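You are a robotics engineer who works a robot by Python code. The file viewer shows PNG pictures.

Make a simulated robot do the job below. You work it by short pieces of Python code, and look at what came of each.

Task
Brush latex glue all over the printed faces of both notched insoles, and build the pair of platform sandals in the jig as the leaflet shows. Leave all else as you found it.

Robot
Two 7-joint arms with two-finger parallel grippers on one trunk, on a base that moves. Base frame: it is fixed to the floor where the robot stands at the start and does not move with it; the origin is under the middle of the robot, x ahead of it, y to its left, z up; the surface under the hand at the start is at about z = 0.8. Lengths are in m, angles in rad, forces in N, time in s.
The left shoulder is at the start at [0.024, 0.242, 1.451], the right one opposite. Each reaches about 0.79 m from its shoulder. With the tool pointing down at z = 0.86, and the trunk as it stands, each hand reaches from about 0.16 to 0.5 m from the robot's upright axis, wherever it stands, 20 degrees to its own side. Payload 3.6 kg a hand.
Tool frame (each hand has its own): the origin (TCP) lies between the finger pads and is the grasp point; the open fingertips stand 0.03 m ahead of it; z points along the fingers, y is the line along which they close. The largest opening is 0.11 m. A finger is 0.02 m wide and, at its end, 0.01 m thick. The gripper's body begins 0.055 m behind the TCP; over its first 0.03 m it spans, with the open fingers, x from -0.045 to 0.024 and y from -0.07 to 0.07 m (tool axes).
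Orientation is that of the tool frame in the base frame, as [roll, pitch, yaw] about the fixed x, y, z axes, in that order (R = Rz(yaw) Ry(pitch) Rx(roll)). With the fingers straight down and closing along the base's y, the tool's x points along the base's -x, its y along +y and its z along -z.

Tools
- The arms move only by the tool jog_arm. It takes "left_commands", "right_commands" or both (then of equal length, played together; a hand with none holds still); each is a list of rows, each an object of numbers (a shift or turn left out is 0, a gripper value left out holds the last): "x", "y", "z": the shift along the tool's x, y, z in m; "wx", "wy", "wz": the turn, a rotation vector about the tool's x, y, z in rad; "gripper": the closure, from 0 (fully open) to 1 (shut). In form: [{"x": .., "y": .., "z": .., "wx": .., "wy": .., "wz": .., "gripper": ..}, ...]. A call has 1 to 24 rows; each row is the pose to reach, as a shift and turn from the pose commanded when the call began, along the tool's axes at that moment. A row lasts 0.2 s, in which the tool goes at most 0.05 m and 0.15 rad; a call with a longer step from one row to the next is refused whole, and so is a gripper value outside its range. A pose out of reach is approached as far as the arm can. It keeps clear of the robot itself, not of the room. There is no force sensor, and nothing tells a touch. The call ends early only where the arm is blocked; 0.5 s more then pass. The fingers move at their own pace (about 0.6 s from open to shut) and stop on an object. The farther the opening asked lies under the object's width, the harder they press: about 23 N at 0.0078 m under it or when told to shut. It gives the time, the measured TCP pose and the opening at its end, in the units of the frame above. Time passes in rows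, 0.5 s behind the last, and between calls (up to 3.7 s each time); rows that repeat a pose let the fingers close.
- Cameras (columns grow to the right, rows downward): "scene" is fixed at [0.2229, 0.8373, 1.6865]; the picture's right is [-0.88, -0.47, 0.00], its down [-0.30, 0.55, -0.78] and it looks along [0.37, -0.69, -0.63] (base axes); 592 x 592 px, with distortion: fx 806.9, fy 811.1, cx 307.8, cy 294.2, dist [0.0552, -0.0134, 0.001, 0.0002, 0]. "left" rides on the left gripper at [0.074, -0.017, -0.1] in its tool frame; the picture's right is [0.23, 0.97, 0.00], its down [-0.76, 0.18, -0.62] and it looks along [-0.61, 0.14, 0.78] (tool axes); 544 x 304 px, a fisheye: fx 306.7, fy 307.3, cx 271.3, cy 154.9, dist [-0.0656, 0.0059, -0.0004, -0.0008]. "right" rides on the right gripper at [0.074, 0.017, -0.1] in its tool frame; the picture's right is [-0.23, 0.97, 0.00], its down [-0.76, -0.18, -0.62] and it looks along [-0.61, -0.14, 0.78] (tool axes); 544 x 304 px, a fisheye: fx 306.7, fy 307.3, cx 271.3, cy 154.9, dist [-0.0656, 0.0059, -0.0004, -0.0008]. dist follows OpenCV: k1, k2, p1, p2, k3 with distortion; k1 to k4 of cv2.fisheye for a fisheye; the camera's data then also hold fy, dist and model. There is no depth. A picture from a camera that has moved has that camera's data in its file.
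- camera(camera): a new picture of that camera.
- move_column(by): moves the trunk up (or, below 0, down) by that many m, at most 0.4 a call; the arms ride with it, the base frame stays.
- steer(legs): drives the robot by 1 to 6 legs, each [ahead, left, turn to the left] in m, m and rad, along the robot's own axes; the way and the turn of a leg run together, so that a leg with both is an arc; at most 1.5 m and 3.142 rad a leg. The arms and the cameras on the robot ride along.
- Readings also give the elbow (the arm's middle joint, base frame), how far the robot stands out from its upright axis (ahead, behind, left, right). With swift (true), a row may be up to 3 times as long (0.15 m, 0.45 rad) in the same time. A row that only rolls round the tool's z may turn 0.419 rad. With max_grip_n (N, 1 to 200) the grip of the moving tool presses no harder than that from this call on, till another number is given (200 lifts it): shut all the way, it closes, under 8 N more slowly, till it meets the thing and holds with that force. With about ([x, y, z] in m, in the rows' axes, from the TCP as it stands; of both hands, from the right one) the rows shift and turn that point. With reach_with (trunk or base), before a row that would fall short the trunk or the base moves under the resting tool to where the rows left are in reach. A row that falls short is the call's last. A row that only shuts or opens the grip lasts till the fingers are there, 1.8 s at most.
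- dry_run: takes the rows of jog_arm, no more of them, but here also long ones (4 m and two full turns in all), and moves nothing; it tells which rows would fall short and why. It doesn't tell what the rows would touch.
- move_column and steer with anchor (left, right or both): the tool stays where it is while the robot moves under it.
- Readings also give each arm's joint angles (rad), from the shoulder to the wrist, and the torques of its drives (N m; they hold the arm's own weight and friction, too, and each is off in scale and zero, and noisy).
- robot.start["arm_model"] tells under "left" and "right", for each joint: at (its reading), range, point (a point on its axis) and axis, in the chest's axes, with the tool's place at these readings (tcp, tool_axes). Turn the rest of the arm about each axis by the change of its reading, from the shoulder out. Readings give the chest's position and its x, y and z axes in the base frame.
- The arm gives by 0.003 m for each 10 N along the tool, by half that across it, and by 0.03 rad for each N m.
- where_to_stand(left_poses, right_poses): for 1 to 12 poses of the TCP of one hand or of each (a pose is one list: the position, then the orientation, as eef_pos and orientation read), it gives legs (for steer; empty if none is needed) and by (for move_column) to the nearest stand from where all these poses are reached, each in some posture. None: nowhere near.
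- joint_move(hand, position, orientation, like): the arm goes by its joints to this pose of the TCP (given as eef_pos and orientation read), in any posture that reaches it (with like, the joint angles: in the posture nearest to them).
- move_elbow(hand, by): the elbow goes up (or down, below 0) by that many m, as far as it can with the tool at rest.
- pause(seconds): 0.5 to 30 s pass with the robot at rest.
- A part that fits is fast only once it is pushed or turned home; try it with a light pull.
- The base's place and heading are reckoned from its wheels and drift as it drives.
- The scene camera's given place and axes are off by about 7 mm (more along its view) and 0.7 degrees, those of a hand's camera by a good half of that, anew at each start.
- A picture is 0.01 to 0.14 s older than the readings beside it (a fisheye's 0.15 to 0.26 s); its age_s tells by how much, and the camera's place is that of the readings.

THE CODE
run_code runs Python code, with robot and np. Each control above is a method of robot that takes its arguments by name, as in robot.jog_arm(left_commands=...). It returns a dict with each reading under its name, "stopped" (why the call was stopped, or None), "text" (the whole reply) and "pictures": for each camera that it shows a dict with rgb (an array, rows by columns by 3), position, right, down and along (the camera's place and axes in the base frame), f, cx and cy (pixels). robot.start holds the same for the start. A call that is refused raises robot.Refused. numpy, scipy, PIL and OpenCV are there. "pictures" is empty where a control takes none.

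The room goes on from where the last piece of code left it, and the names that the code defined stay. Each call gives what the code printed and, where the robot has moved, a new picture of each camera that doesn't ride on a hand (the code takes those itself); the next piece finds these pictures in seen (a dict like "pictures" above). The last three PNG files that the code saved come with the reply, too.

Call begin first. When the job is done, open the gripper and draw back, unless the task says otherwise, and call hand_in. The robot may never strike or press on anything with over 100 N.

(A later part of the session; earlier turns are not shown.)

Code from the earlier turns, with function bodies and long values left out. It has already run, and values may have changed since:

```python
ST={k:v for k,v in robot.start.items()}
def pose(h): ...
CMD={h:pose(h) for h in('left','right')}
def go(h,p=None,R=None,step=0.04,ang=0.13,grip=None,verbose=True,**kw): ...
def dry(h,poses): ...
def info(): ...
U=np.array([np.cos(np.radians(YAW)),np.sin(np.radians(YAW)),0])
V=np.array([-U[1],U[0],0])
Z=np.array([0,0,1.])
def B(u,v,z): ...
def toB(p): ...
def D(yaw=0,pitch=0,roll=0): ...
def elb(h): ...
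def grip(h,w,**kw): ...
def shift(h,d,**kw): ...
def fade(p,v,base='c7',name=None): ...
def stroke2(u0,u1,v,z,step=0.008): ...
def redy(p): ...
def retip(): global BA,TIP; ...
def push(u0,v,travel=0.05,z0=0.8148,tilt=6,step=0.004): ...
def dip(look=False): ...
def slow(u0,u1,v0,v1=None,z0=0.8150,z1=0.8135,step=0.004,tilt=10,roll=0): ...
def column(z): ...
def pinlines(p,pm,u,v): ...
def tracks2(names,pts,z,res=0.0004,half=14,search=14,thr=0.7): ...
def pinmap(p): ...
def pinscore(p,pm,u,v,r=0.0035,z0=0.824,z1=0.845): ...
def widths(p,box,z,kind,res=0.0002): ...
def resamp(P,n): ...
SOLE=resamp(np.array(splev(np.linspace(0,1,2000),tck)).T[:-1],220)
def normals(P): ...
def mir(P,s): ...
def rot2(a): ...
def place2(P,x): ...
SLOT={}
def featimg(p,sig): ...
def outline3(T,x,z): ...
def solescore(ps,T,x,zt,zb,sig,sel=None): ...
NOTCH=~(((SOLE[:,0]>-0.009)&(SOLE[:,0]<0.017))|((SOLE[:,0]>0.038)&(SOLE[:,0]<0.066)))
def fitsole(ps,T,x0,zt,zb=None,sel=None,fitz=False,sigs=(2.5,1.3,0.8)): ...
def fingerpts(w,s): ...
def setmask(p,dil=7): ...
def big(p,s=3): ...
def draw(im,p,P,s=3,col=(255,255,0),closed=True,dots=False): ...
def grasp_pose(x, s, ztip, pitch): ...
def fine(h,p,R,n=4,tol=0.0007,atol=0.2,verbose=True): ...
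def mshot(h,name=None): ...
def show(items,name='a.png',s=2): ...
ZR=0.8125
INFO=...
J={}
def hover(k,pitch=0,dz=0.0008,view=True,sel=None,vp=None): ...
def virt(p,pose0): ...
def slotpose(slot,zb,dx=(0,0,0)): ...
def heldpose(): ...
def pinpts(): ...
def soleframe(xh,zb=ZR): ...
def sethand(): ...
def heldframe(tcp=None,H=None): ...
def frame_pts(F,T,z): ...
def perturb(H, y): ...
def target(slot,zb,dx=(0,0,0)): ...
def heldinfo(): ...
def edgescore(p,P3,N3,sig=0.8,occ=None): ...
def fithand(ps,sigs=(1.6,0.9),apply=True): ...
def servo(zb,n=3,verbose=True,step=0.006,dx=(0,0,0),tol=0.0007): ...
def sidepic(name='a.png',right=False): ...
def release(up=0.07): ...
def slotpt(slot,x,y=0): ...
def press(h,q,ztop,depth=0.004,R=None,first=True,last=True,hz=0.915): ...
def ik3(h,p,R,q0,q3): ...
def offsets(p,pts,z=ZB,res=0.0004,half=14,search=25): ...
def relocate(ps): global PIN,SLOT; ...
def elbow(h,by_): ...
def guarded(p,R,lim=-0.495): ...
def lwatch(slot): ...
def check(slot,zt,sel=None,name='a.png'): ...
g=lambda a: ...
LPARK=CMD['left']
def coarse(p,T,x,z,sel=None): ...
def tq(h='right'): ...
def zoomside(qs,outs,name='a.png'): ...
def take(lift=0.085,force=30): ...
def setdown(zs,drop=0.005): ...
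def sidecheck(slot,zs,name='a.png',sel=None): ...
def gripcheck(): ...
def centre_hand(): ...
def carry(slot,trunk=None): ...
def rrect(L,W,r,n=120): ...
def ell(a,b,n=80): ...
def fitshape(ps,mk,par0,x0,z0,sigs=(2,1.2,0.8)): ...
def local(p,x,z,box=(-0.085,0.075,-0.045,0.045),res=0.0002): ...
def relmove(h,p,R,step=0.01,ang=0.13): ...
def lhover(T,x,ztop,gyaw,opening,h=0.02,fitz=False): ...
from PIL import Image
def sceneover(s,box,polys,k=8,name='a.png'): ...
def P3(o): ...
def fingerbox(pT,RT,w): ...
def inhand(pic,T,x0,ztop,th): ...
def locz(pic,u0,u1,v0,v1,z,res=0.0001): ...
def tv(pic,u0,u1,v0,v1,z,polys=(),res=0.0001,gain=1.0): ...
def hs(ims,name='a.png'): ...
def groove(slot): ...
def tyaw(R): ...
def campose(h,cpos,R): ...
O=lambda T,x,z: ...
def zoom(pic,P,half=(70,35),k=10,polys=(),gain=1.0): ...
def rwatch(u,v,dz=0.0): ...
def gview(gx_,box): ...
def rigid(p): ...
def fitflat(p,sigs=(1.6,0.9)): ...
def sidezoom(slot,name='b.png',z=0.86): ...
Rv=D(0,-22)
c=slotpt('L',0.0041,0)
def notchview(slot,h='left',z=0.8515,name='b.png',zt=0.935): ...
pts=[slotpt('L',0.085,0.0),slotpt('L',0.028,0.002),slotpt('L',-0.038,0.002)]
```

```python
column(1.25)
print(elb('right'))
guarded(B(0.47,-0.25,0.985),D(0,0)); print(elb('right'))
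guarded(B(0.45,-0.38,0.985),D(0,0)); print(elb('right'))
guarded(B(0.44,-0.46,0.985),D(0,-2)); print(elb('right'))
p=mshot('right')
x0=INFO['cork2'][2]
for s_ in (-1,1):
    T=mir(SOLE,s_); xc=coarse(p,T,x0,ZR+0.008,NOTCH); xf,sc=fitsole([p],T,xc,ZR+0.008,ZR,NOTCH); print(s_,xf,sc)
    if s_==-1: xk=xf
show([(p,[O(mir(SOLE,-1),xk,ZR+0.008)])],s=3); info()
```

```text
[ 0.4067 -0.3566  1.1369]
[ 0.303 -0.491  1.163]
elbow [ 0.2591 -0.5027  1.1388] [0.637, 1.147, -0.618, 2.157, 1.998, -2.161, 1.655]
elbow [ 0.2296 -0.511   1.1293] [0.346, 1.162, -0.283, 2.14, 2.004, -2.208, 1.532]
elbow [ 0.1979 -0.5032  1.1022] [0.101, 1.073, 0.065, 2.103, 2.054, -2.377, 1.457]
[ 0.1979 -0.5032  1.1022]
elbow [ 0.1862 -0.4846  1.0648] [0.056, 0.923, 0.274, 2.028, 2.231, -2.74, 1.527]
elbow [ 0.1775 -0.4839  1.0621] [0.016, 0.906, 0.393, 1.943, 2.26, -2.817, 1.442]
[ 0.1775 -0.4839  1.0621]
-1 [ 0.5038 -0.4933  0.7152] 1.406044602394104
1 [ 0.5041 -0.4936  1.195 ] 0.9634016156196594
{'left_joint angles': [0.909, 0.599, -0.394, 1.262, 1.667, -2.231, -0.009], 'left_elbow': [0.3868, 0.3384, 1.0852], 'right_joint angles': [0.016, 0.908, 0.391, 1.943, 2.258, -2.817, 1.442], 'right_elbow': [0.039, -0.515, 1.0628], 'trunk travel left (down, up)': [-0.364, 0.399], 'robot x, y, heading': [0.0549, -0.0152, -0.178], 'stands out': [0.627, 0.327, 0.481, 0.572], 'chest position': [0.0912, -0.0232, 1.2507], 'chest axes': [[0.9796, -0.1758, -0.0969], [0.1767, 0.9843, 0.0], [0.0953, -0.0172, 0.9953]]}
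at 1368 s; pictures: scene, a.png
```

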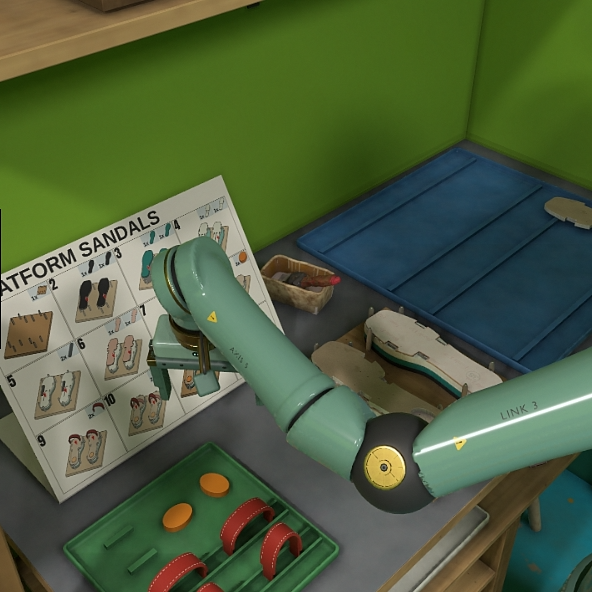

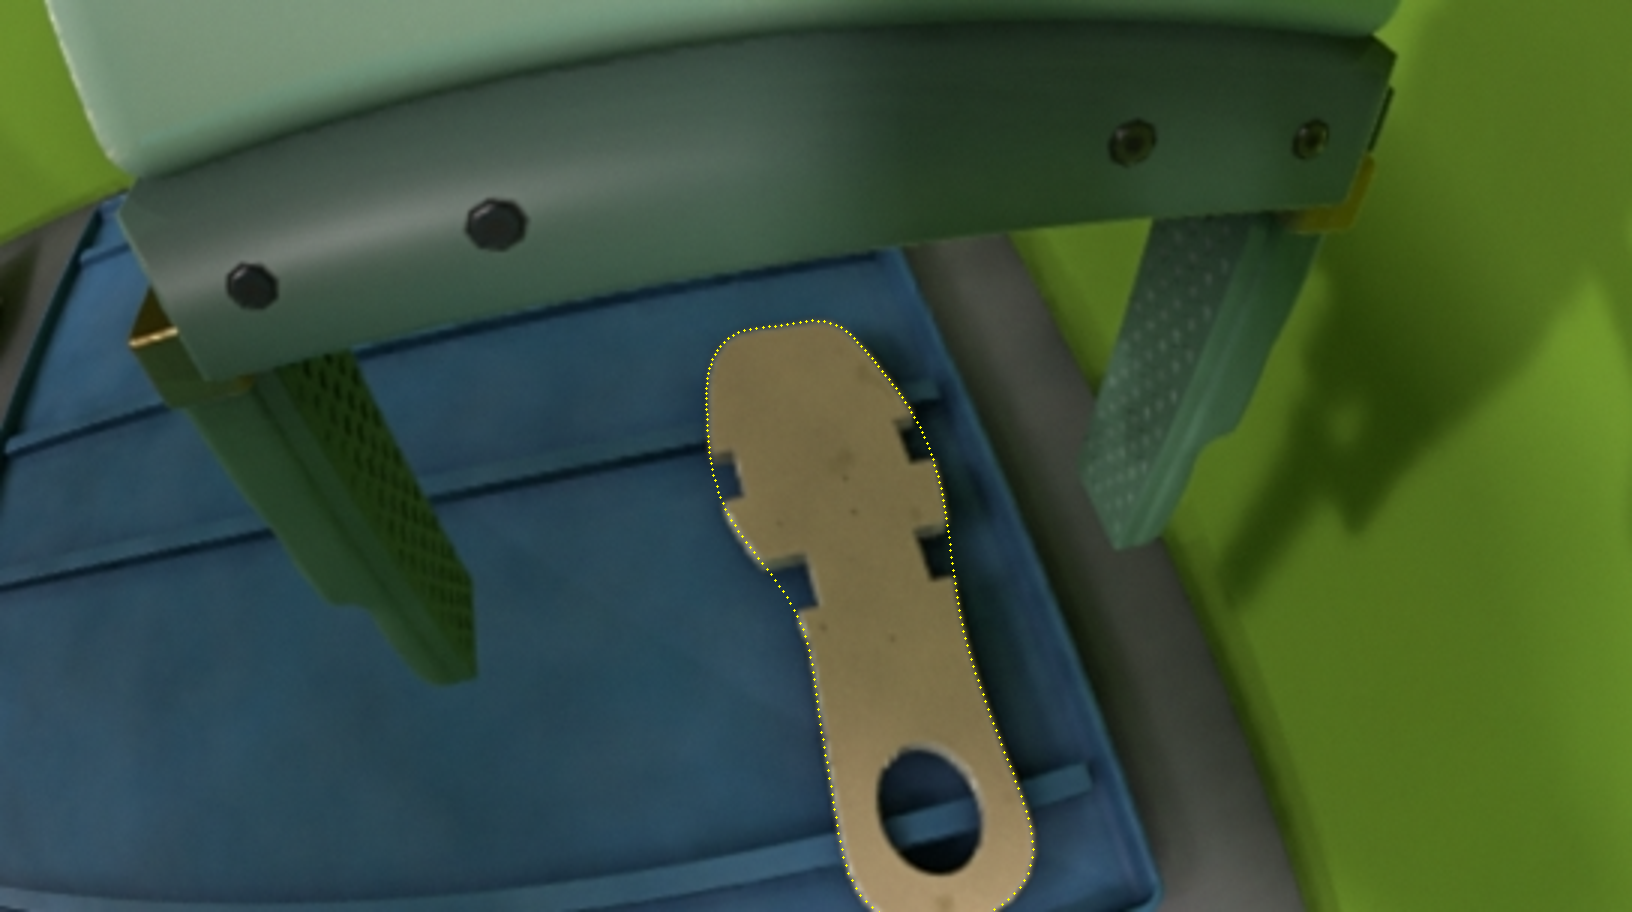

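```python
INFO['cork2']=(-1,0.008,xk)
pg,Rg=grasp_pose(xk,-1,ZR-0.0035,0)
print(dry('right',[(pg+Z*0.06,Rg),(pg,Rg)]))
grip('right',0.068)
guarded(pg+Z*0.09+V*0.02,Rg); print(elb('right'))
guarded(pg+Z*0.06,Rg); print(elb('right'),ST['right_joint angles'])
hover('cork2',pitch=0,dz=-0.0035,view=False,sel=NOTCH)
```

```text
every row is in reach
right width 0.0675 None
[ 0.2069 -0.4328  1.0132]
[ 0.2102 -0.418   1.0043] [0.192, 0.604, 0.447, 1.632, 1.58, -2.573, 0.864]
right fine [ 0.4733 -0.4967  0.8618] [ 0.5 -0.2  0.8] [-0.09 -0.05 -0.  ] 4
near fit [ 0.5043 -0.4942  0.7327] 0.6807441115379333 elbow [ 0.2013 -0.4143  0.9972]
at 1374 s; pictures: scene, a.png
```

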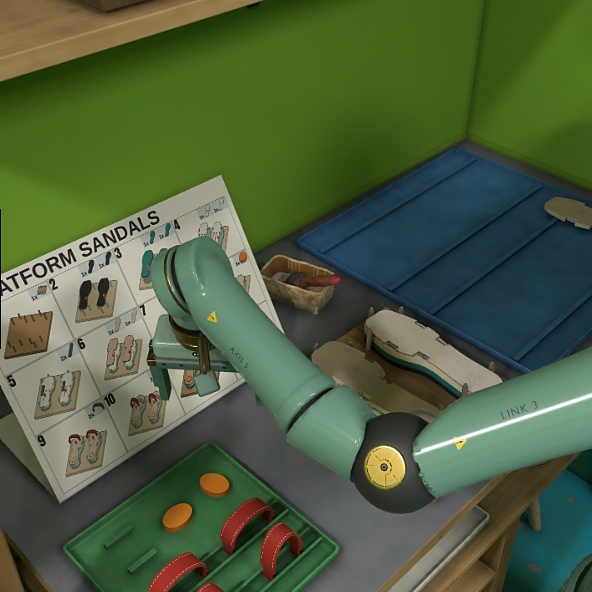

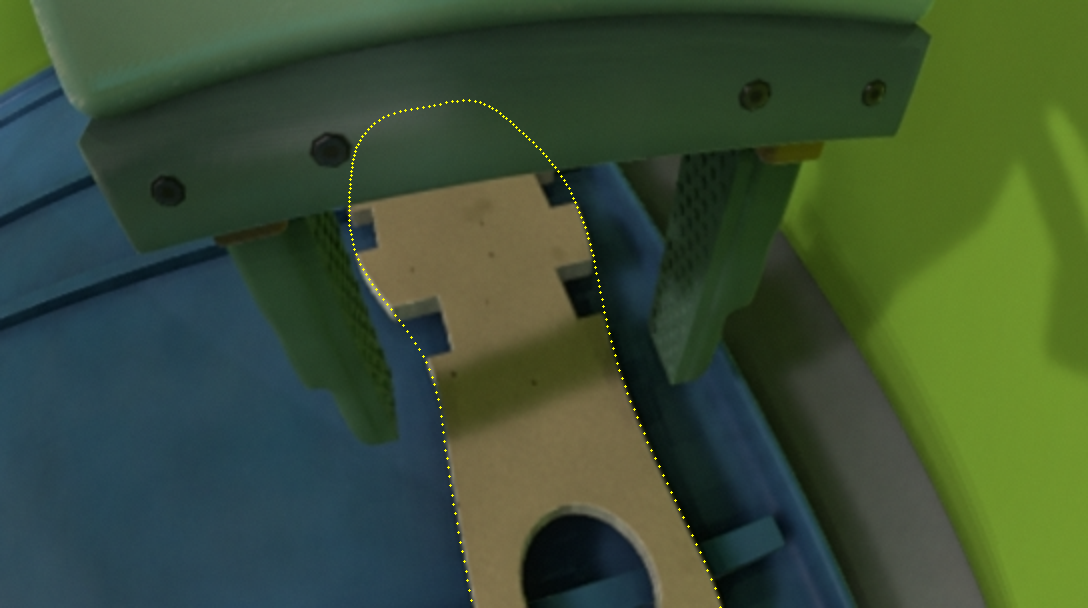

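```python
take(lift=0.07)
centre_hand()
J['H']=perturb(J['H'],[0,0.0003,0,0])
R_=CMD['right'][1]
guarded(B(0.49,-0.36,0.925),R_); print(elb('right'))
guarded(B(0.50,-0.22,0.935),R_); print(elb('right'),ST['right_joint angles'],ST['right_gripper_width'])
```

```text
right width 0.05 None
closed fit [ 0.5033 -0.4933  0.417 ] before [ 0.5043 -0.4942  0.7327] view [ 0.5038 -0.4933  0.7152] tip z 0.8105
Traceback (most recent call last):
  File "code186", line 2, in <module>
    take(lift=0.07)
    ~~~~^^^^^^^^^^^
  File "code114", line 14, in take
    if abs(ST['right_gripper_width']-w)>0.001: raise Short('width %s'%ST['right_gripper_width'])
                                               ^^^^^^^^^^^^^^^^^^^^^^^^^^^^^^^^^^^^^^^^^^^^^^^^^
Short: width 0.0
at 1381 s; pictures: scene
```

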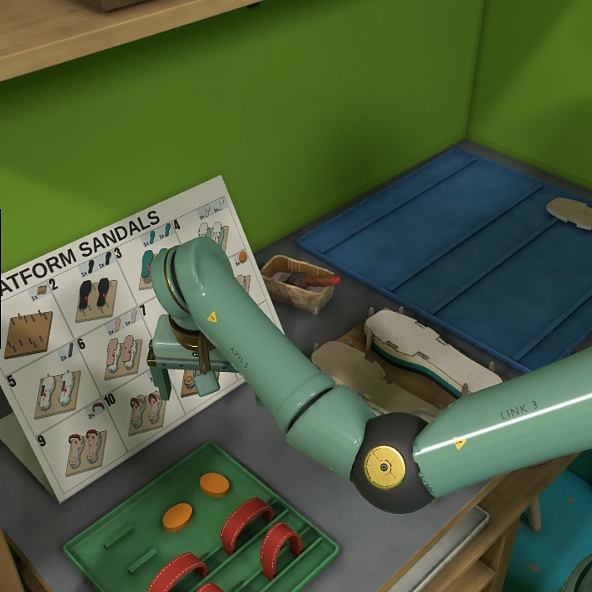

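```python
print(toB(pose('right')[0]),elb('right'),ST['right_joint angles'])
grip('right',0.09)
p=mshot('right')
T=mir(SOLE,-1); xc=coarse(p,T,xk,ZR+0.008,NOTCH); xf,sc=fitsole([p],T,xc,ZR+0.008,ZR,NOTCH); print(xf,sc)
show([(J['pc'],[]),(p,[O(T,xf,ZR+0.008)])],s=2)
```

```text
[ 0.4745 -0.4971  0.9112] [ 0.1971 -0.4489  1.0266] [0.129, 0.744, 0.354, 1.658, 1.66, -2.447, 0.909]
right width 0.0896 None
[ 0.4965 -0.4938  0.1397] 0.9892098903656006
at 1383 s; pictures: scene, a.png
```

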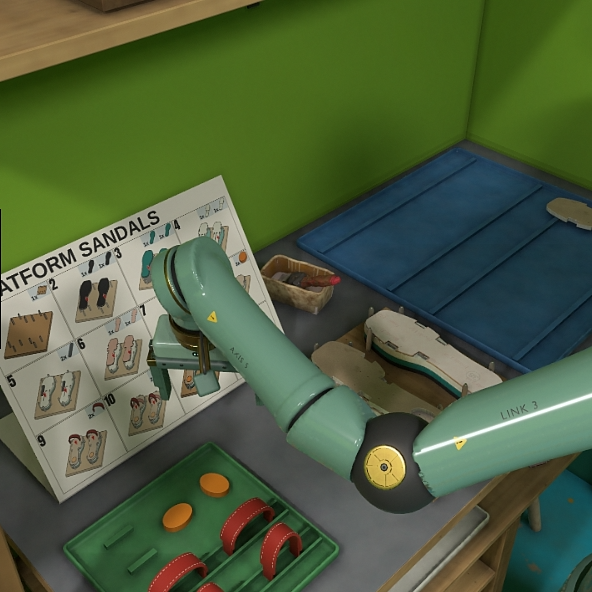

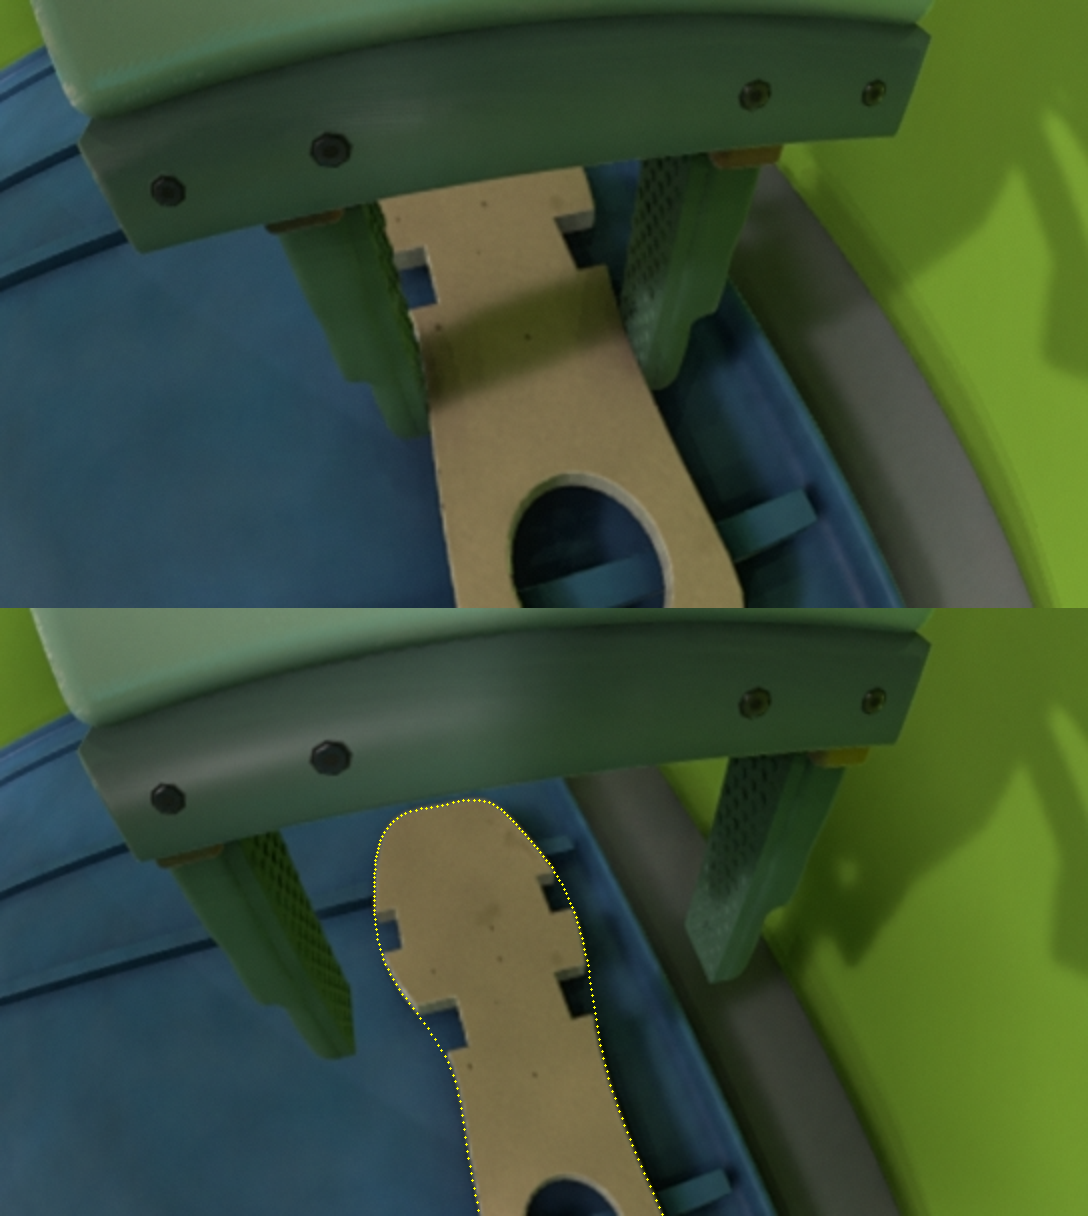

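```python
INFO['cork2']=(-1,0.008,xf)
hover('cork2',pitch=0,dz=-0.0055,view=False,sel=NOTCH)
take(lift=0.0125,force=45)
pq=rigid(mshot('right')); pc0=rigid(J['pc'])
print(ST['right_gripper_width'])
fithand([pq],apply=False)
show([(pc0,[]),(pq,[])],s=2)
```

```text
right fine [ 0.4661 -0.4965  0.8592] [0.6 0.1 0.2] [ 0.05  0.17 -0.06] 3
near fit [ 0.4977 -0.494   0.1942] 0.682843029499054 elbow [ 0.1889 -0.4241  1.0064]
right width 0.0498 None
closed fit [ 0.4982 -0.4939  0.4026] before [ 0.4977 -0.494   0.1942] view [ 0.4965 -0.4938  0.1397] tip z 0.8075
0.0498
in-hand change [-0.33  0.42  0.1  -0.36] [np.int64(30)]
at 1392 s; pictures: scene, a.png
```

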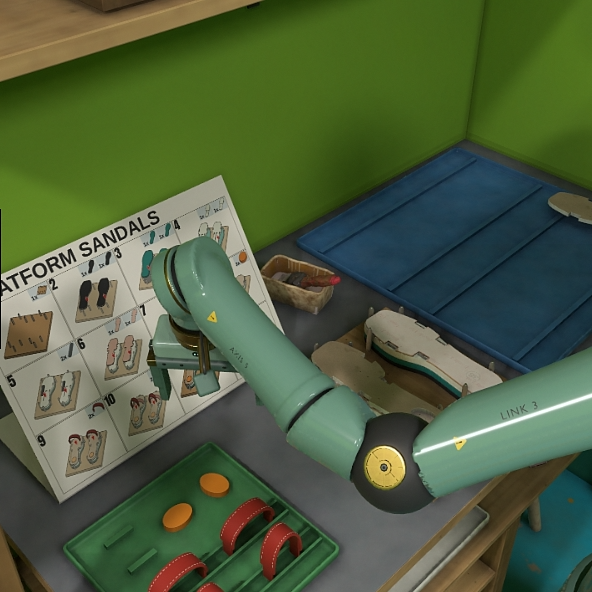

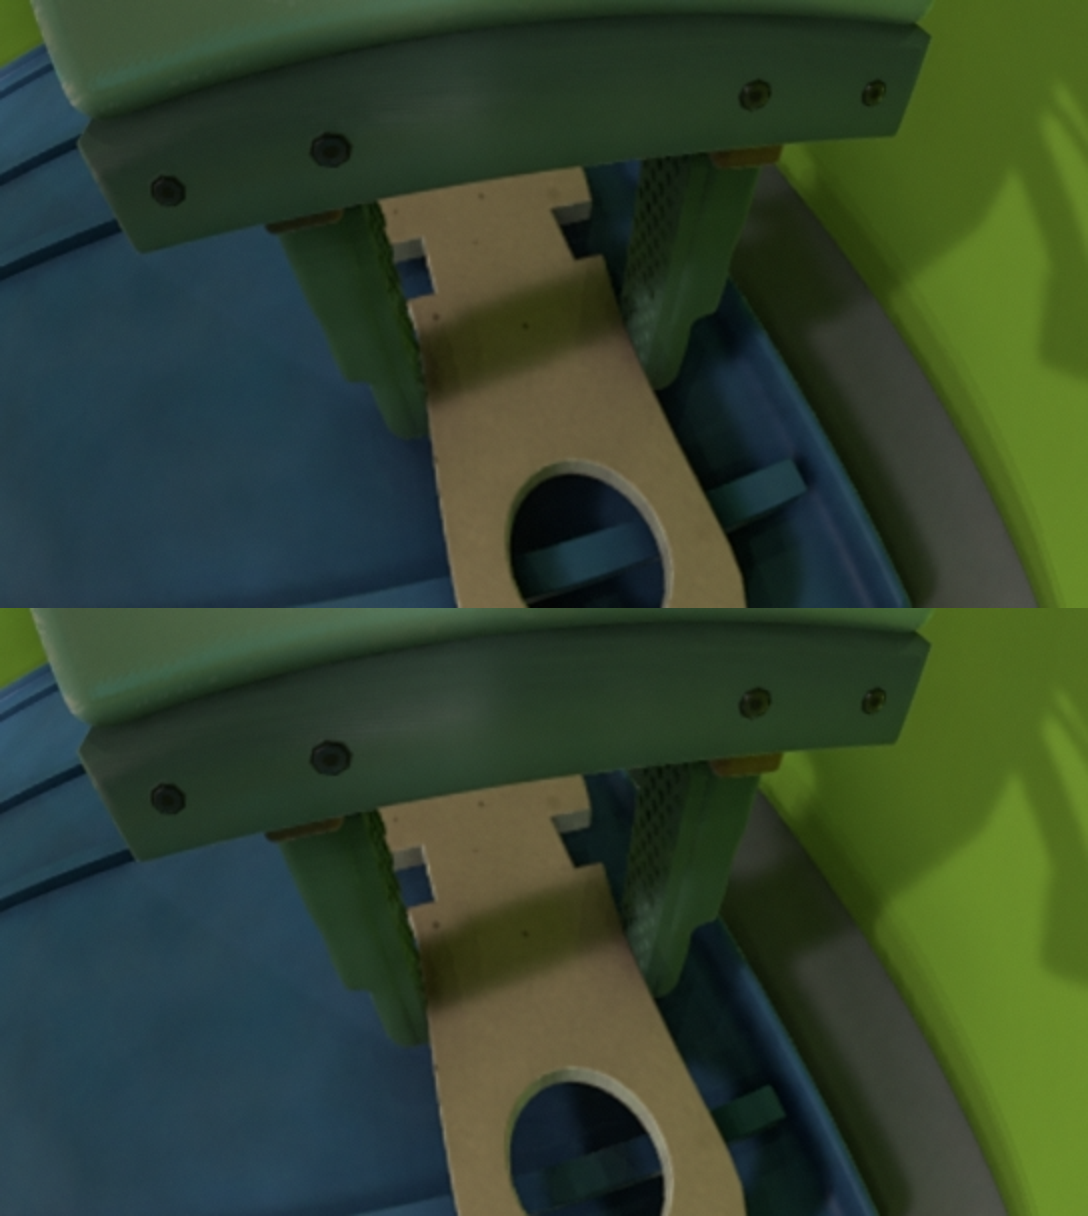

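```python
shift('right',Z*0.02,step=0.008,verbose=False)
R_=CMD['right'][1]
for vv in (-0.44,-0.38,-0.30,-0.22):
    go('right',B(0.475,vv,0.872),R_,step=0.025,verbose=False)
    print(vv,elb('right'),ST['right_gripper_width'])
    if elb('right')[1]<-0.49: elbow('right',-0.04)
pq=rigid(mshot('right')); y=fithand([pq],apply=False)
assert abs(y[3])<1.5 and ST['right_gripper_width']>0.049
centre_hand()
J['H']=perturb(J['H'],[0,0.0003,0,0])
carry('R',trunk=1.19)
```

```text
-0.44 [ 0.192  -0.4153  0.9942] 0.0498
-0.38 [ 0.1948 -0.4022  0.9847] 0.0498
-0.3 [ 0.209  -0.3945  0.9903] 0.0498
-0.22 [ 0.2399 -0.3729  0.988 ] 0.0498
in-hand change [-0.31  0.43  0.07 -0.37] [np.int64(30)]
in hand: side offset mm 0.3 yaw 4.76
elbow [ 0.4149 -0.3753  1.0855] [1.286, 0.658, -1.279, 1.998, 2.009, -2.143, 2.211]
in-hand change [-0.16  0.29 -0.3   0.07] [np.int64(149)]
in-hand change [-0.01  1.49 -0.08  0.22] [np.int64(31)]
[ 0.4927  0.0664  0.8825 -1.3408 -0.0524 -0.0618] [1.333, 0.157, -1.436, 1.723, 1.916, -2.096, 2.443]
at 1408 s; pictures: scene, a.png
```

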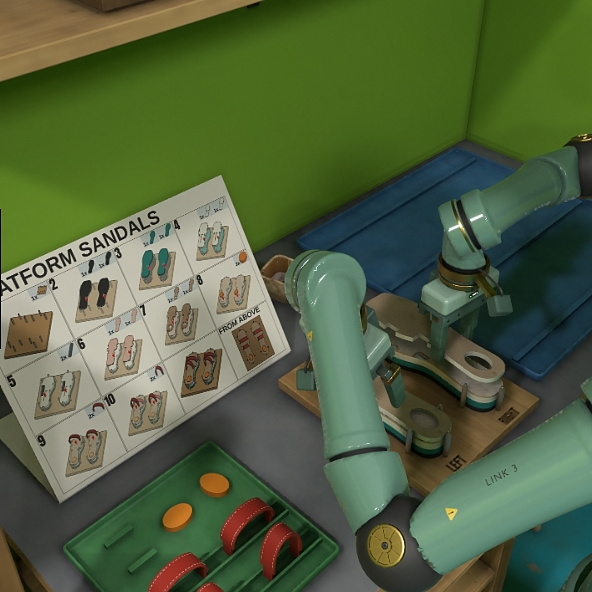

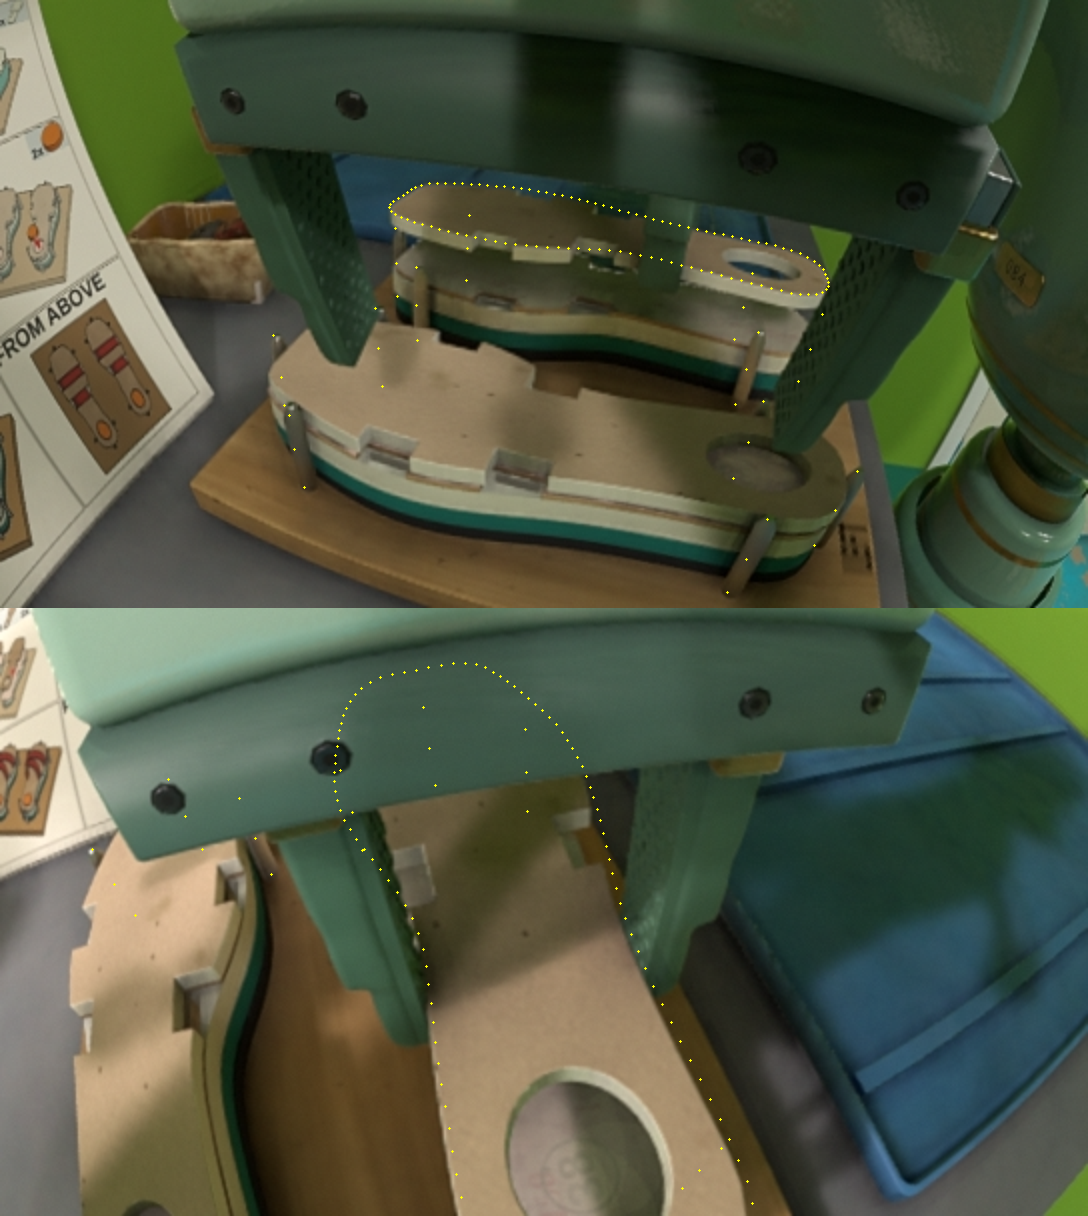

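```python
r_=rigid(mshot('right')); y=fitflat(r_)
J['H']=perturb(J['H'],[-0.0003,0.7*y[1],0.5*y[2],0]); gripcheck()
servo(0.874)
q1,i1=sidezoom('R')
servo(0.8625,n=1,step=0.004)
q2,i2=sidezoom('R'); fithand([q2],apply=False)
r_=rigid(mshot('right')); fitflat(r_)
Image.fromarray(np.vstack([i1,i2])).save('b.png')
show([(r_,[pinpts()])],'a.png',s=2)
```

```text
flat in-hand change [-0.97  0.49  0.21] 30
grip point in tool [ 0.8  0.7 25. ] yaw in tool 4.78
held [ 0.4934  0.0654  0.8739 -0.8371 -0.0332 -0.2903] slot [ 0.4933  0.066  -1.0562] arm err [-0.6  0.9 -0.5]
held [ 0.4928  0.0656  0.8626 -1.0088 -0.1522 -0.2427] slot [ 0.4933  0.066  -1.0562] arm err [-1.8 -0.1 -0.2]
in-hand change [ 0.36 -1.38  0.01 -0.61] [np.int64(151)]
flat in-hand change [-1.04  0.03 -0.17] 29
at 1413 s; pictures: scene, b.png, a.png
```

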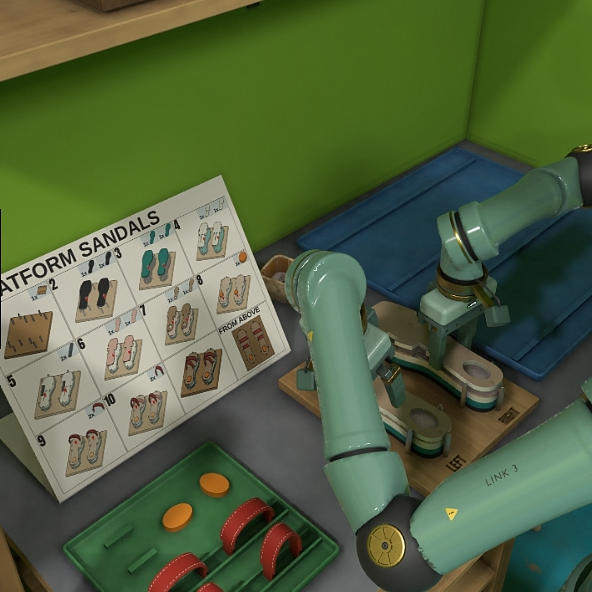

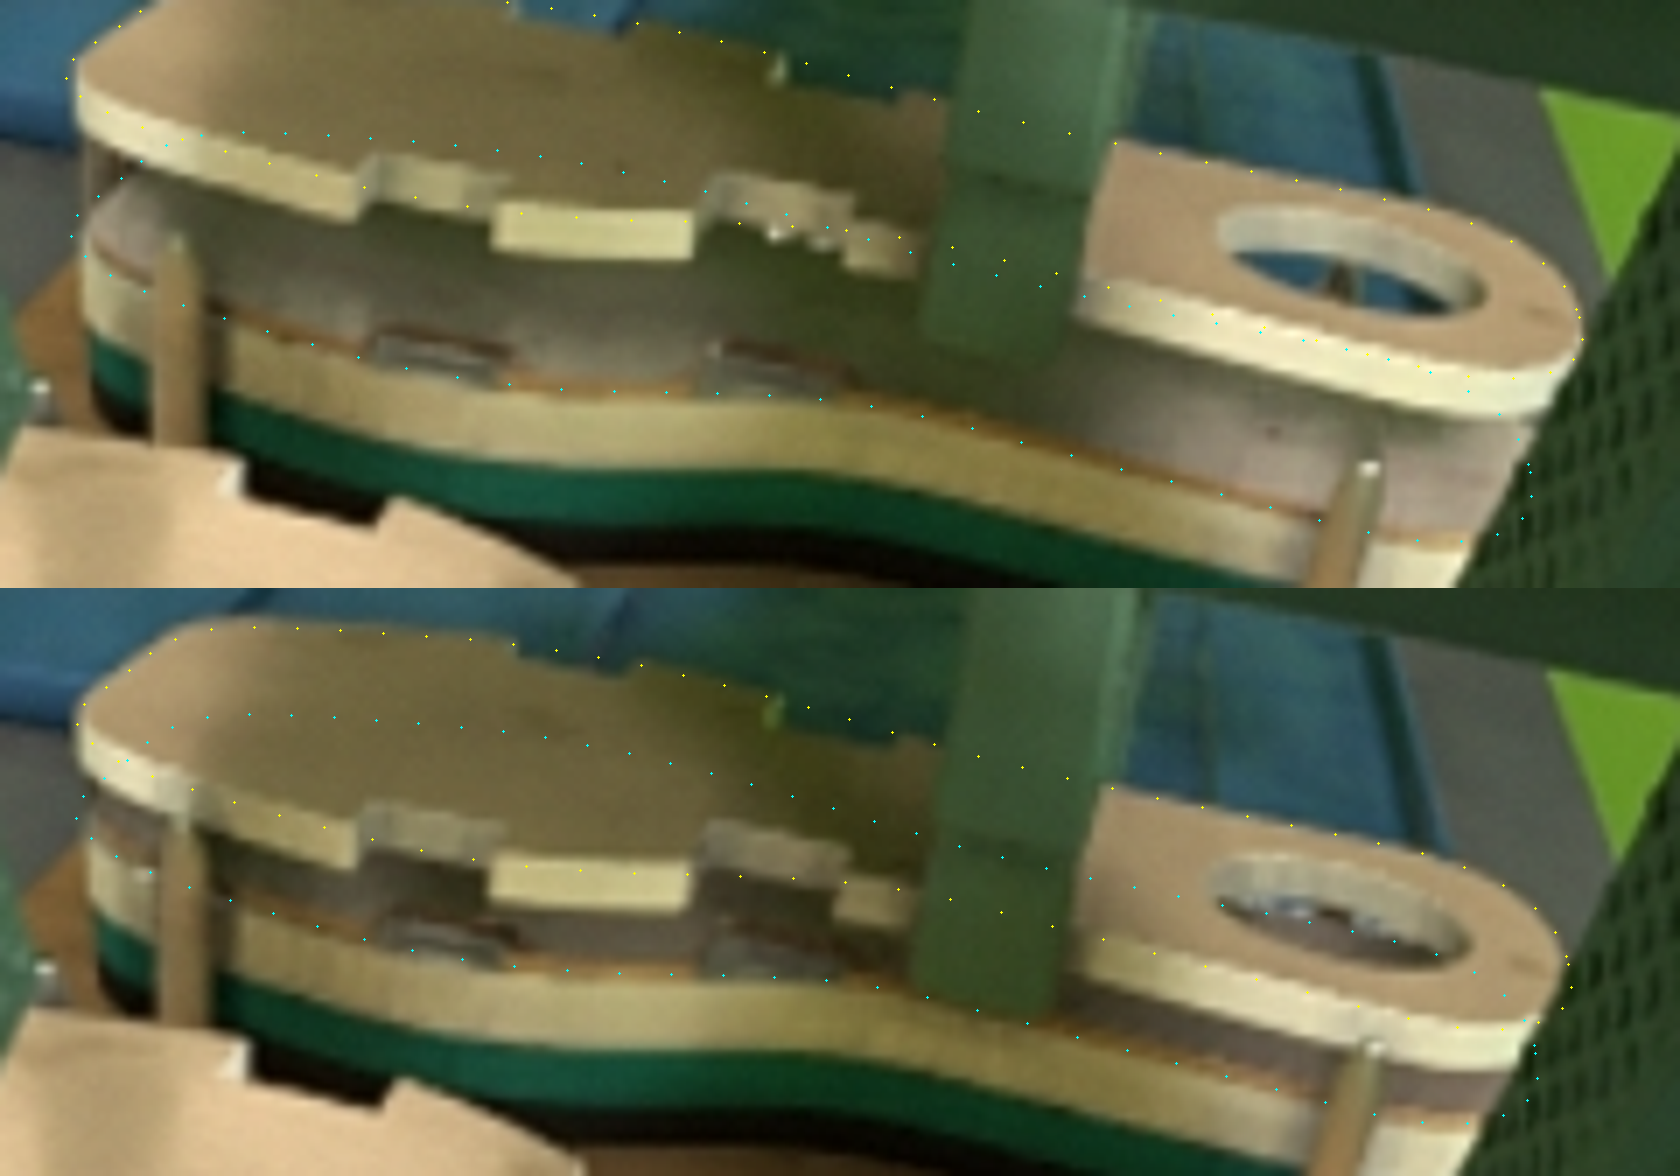

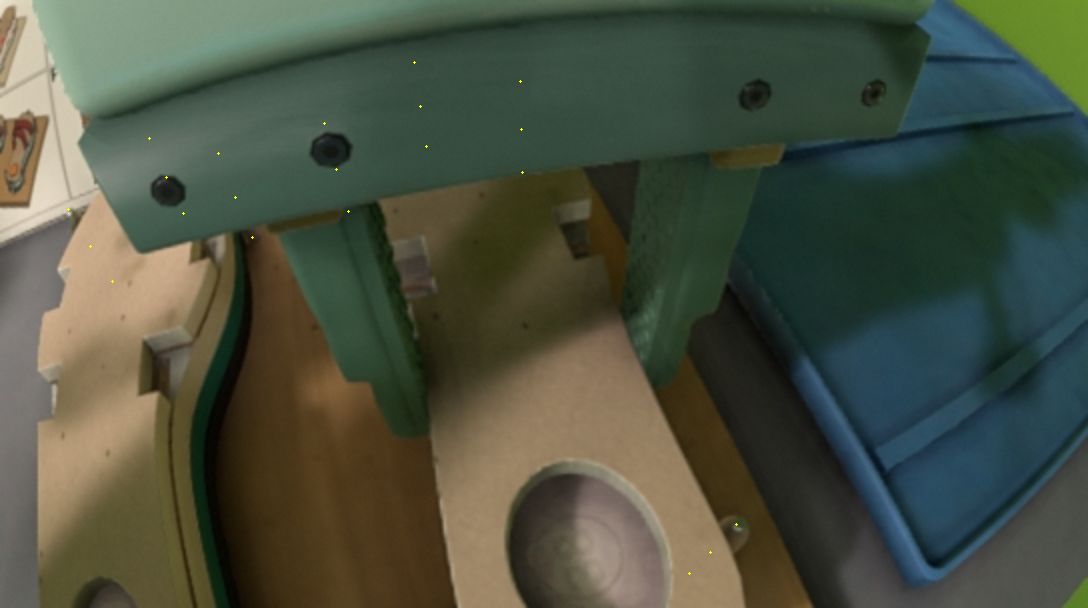

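```python
shift('right',-U*0.0014)
shift('right',-Z*0.0032,step=0.002)
q1,i1=sidezoom('R'); fithand([q1],apply=False); print(heldinfo())
r_=rigid(mshot('right'))
Image.fromarray(i1).save('b.png'); show([(r_,[pinpts()])],'a.png',s=2)
```

```text
right at [0.4618 0.0634 0.8869] err [-1.   0.5 -0.8] [-0.13 -0.    0.02] w 0.0498 t 1413.7
right at [0.4611 0.0634 0.8839] err [-1.6  0.5 -0.6] [-0.27 -0.19  0.19] w 0.0498 t 1414.4
in-hand change [ 0.76 -1.87  0.09 -0.93] [np.int64(150)]
[ 0.4916  0.0662  0.8591 -0.7794 -0.3282 -0.2   ]
at 1415 s; pictures: scene, b.png, a.png
```

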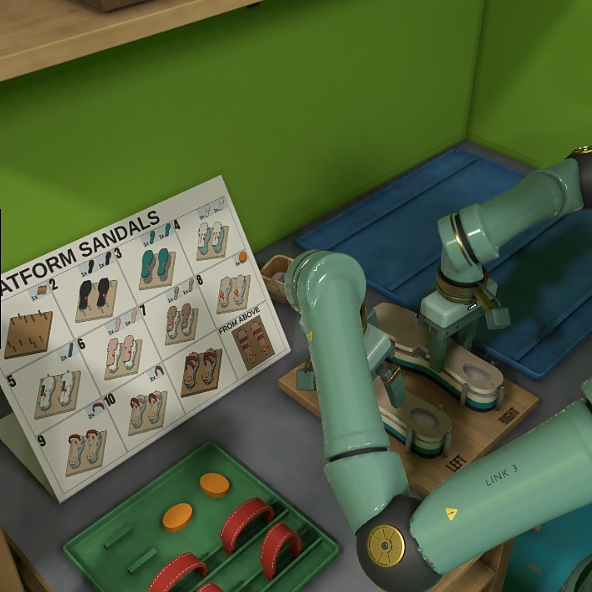

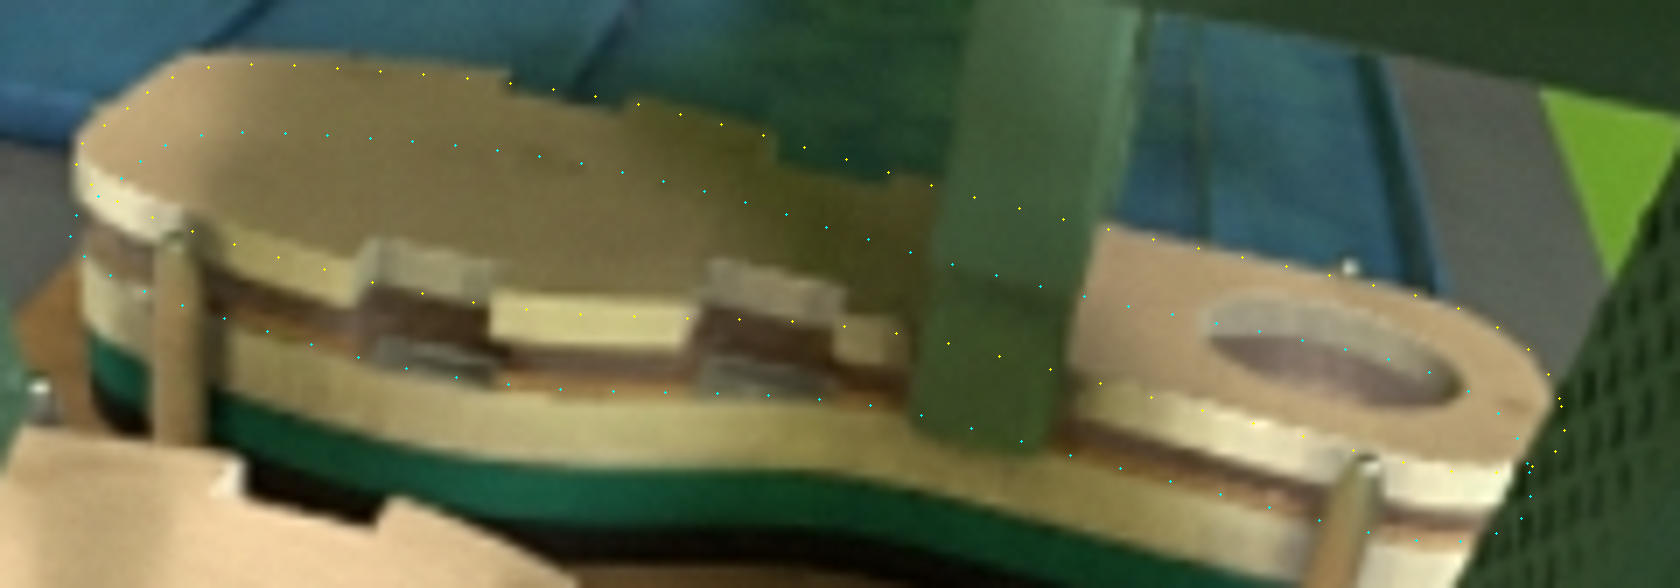

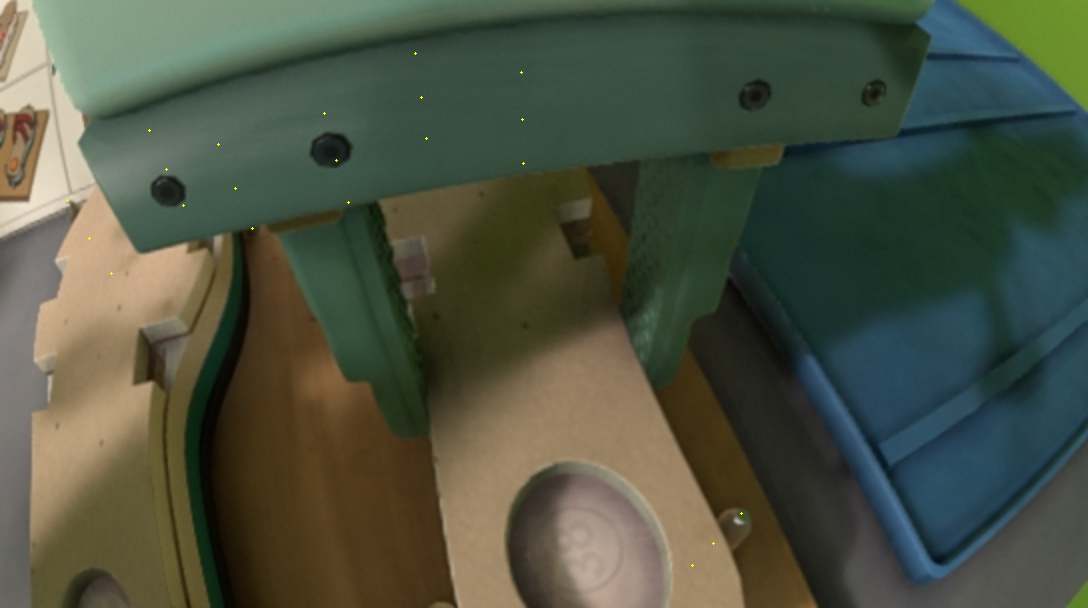

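```python
shift('right',-U*0.0005-Z*0.001)
q1,i1=sidezoom('R')
release(); J['lastq']=q1
q2=mshot('left'); i2=zoom(q2,B(0.49,SLOT['R'][1],0.86),(120,42),7,[],1.4)
Image.fromarray(np.vstack([i1,i2])).save('b.png')
xi=check('R',0.862,sel=NOTCH,name='c.png')
```

```text
right at [0.461  0.0634 0.8838] err [-1.2  0.6  0.3] [-0.09 -0.2   0.02] w 0.0498 t 1415.9
right width 0.0658 None
placed [ 0.4914  0.066  -0.8209] slot [ 0.4933  0.066  -1.0562] 1.062296748161316
at 1421 s; pictures: scene, b.png, c.png
```

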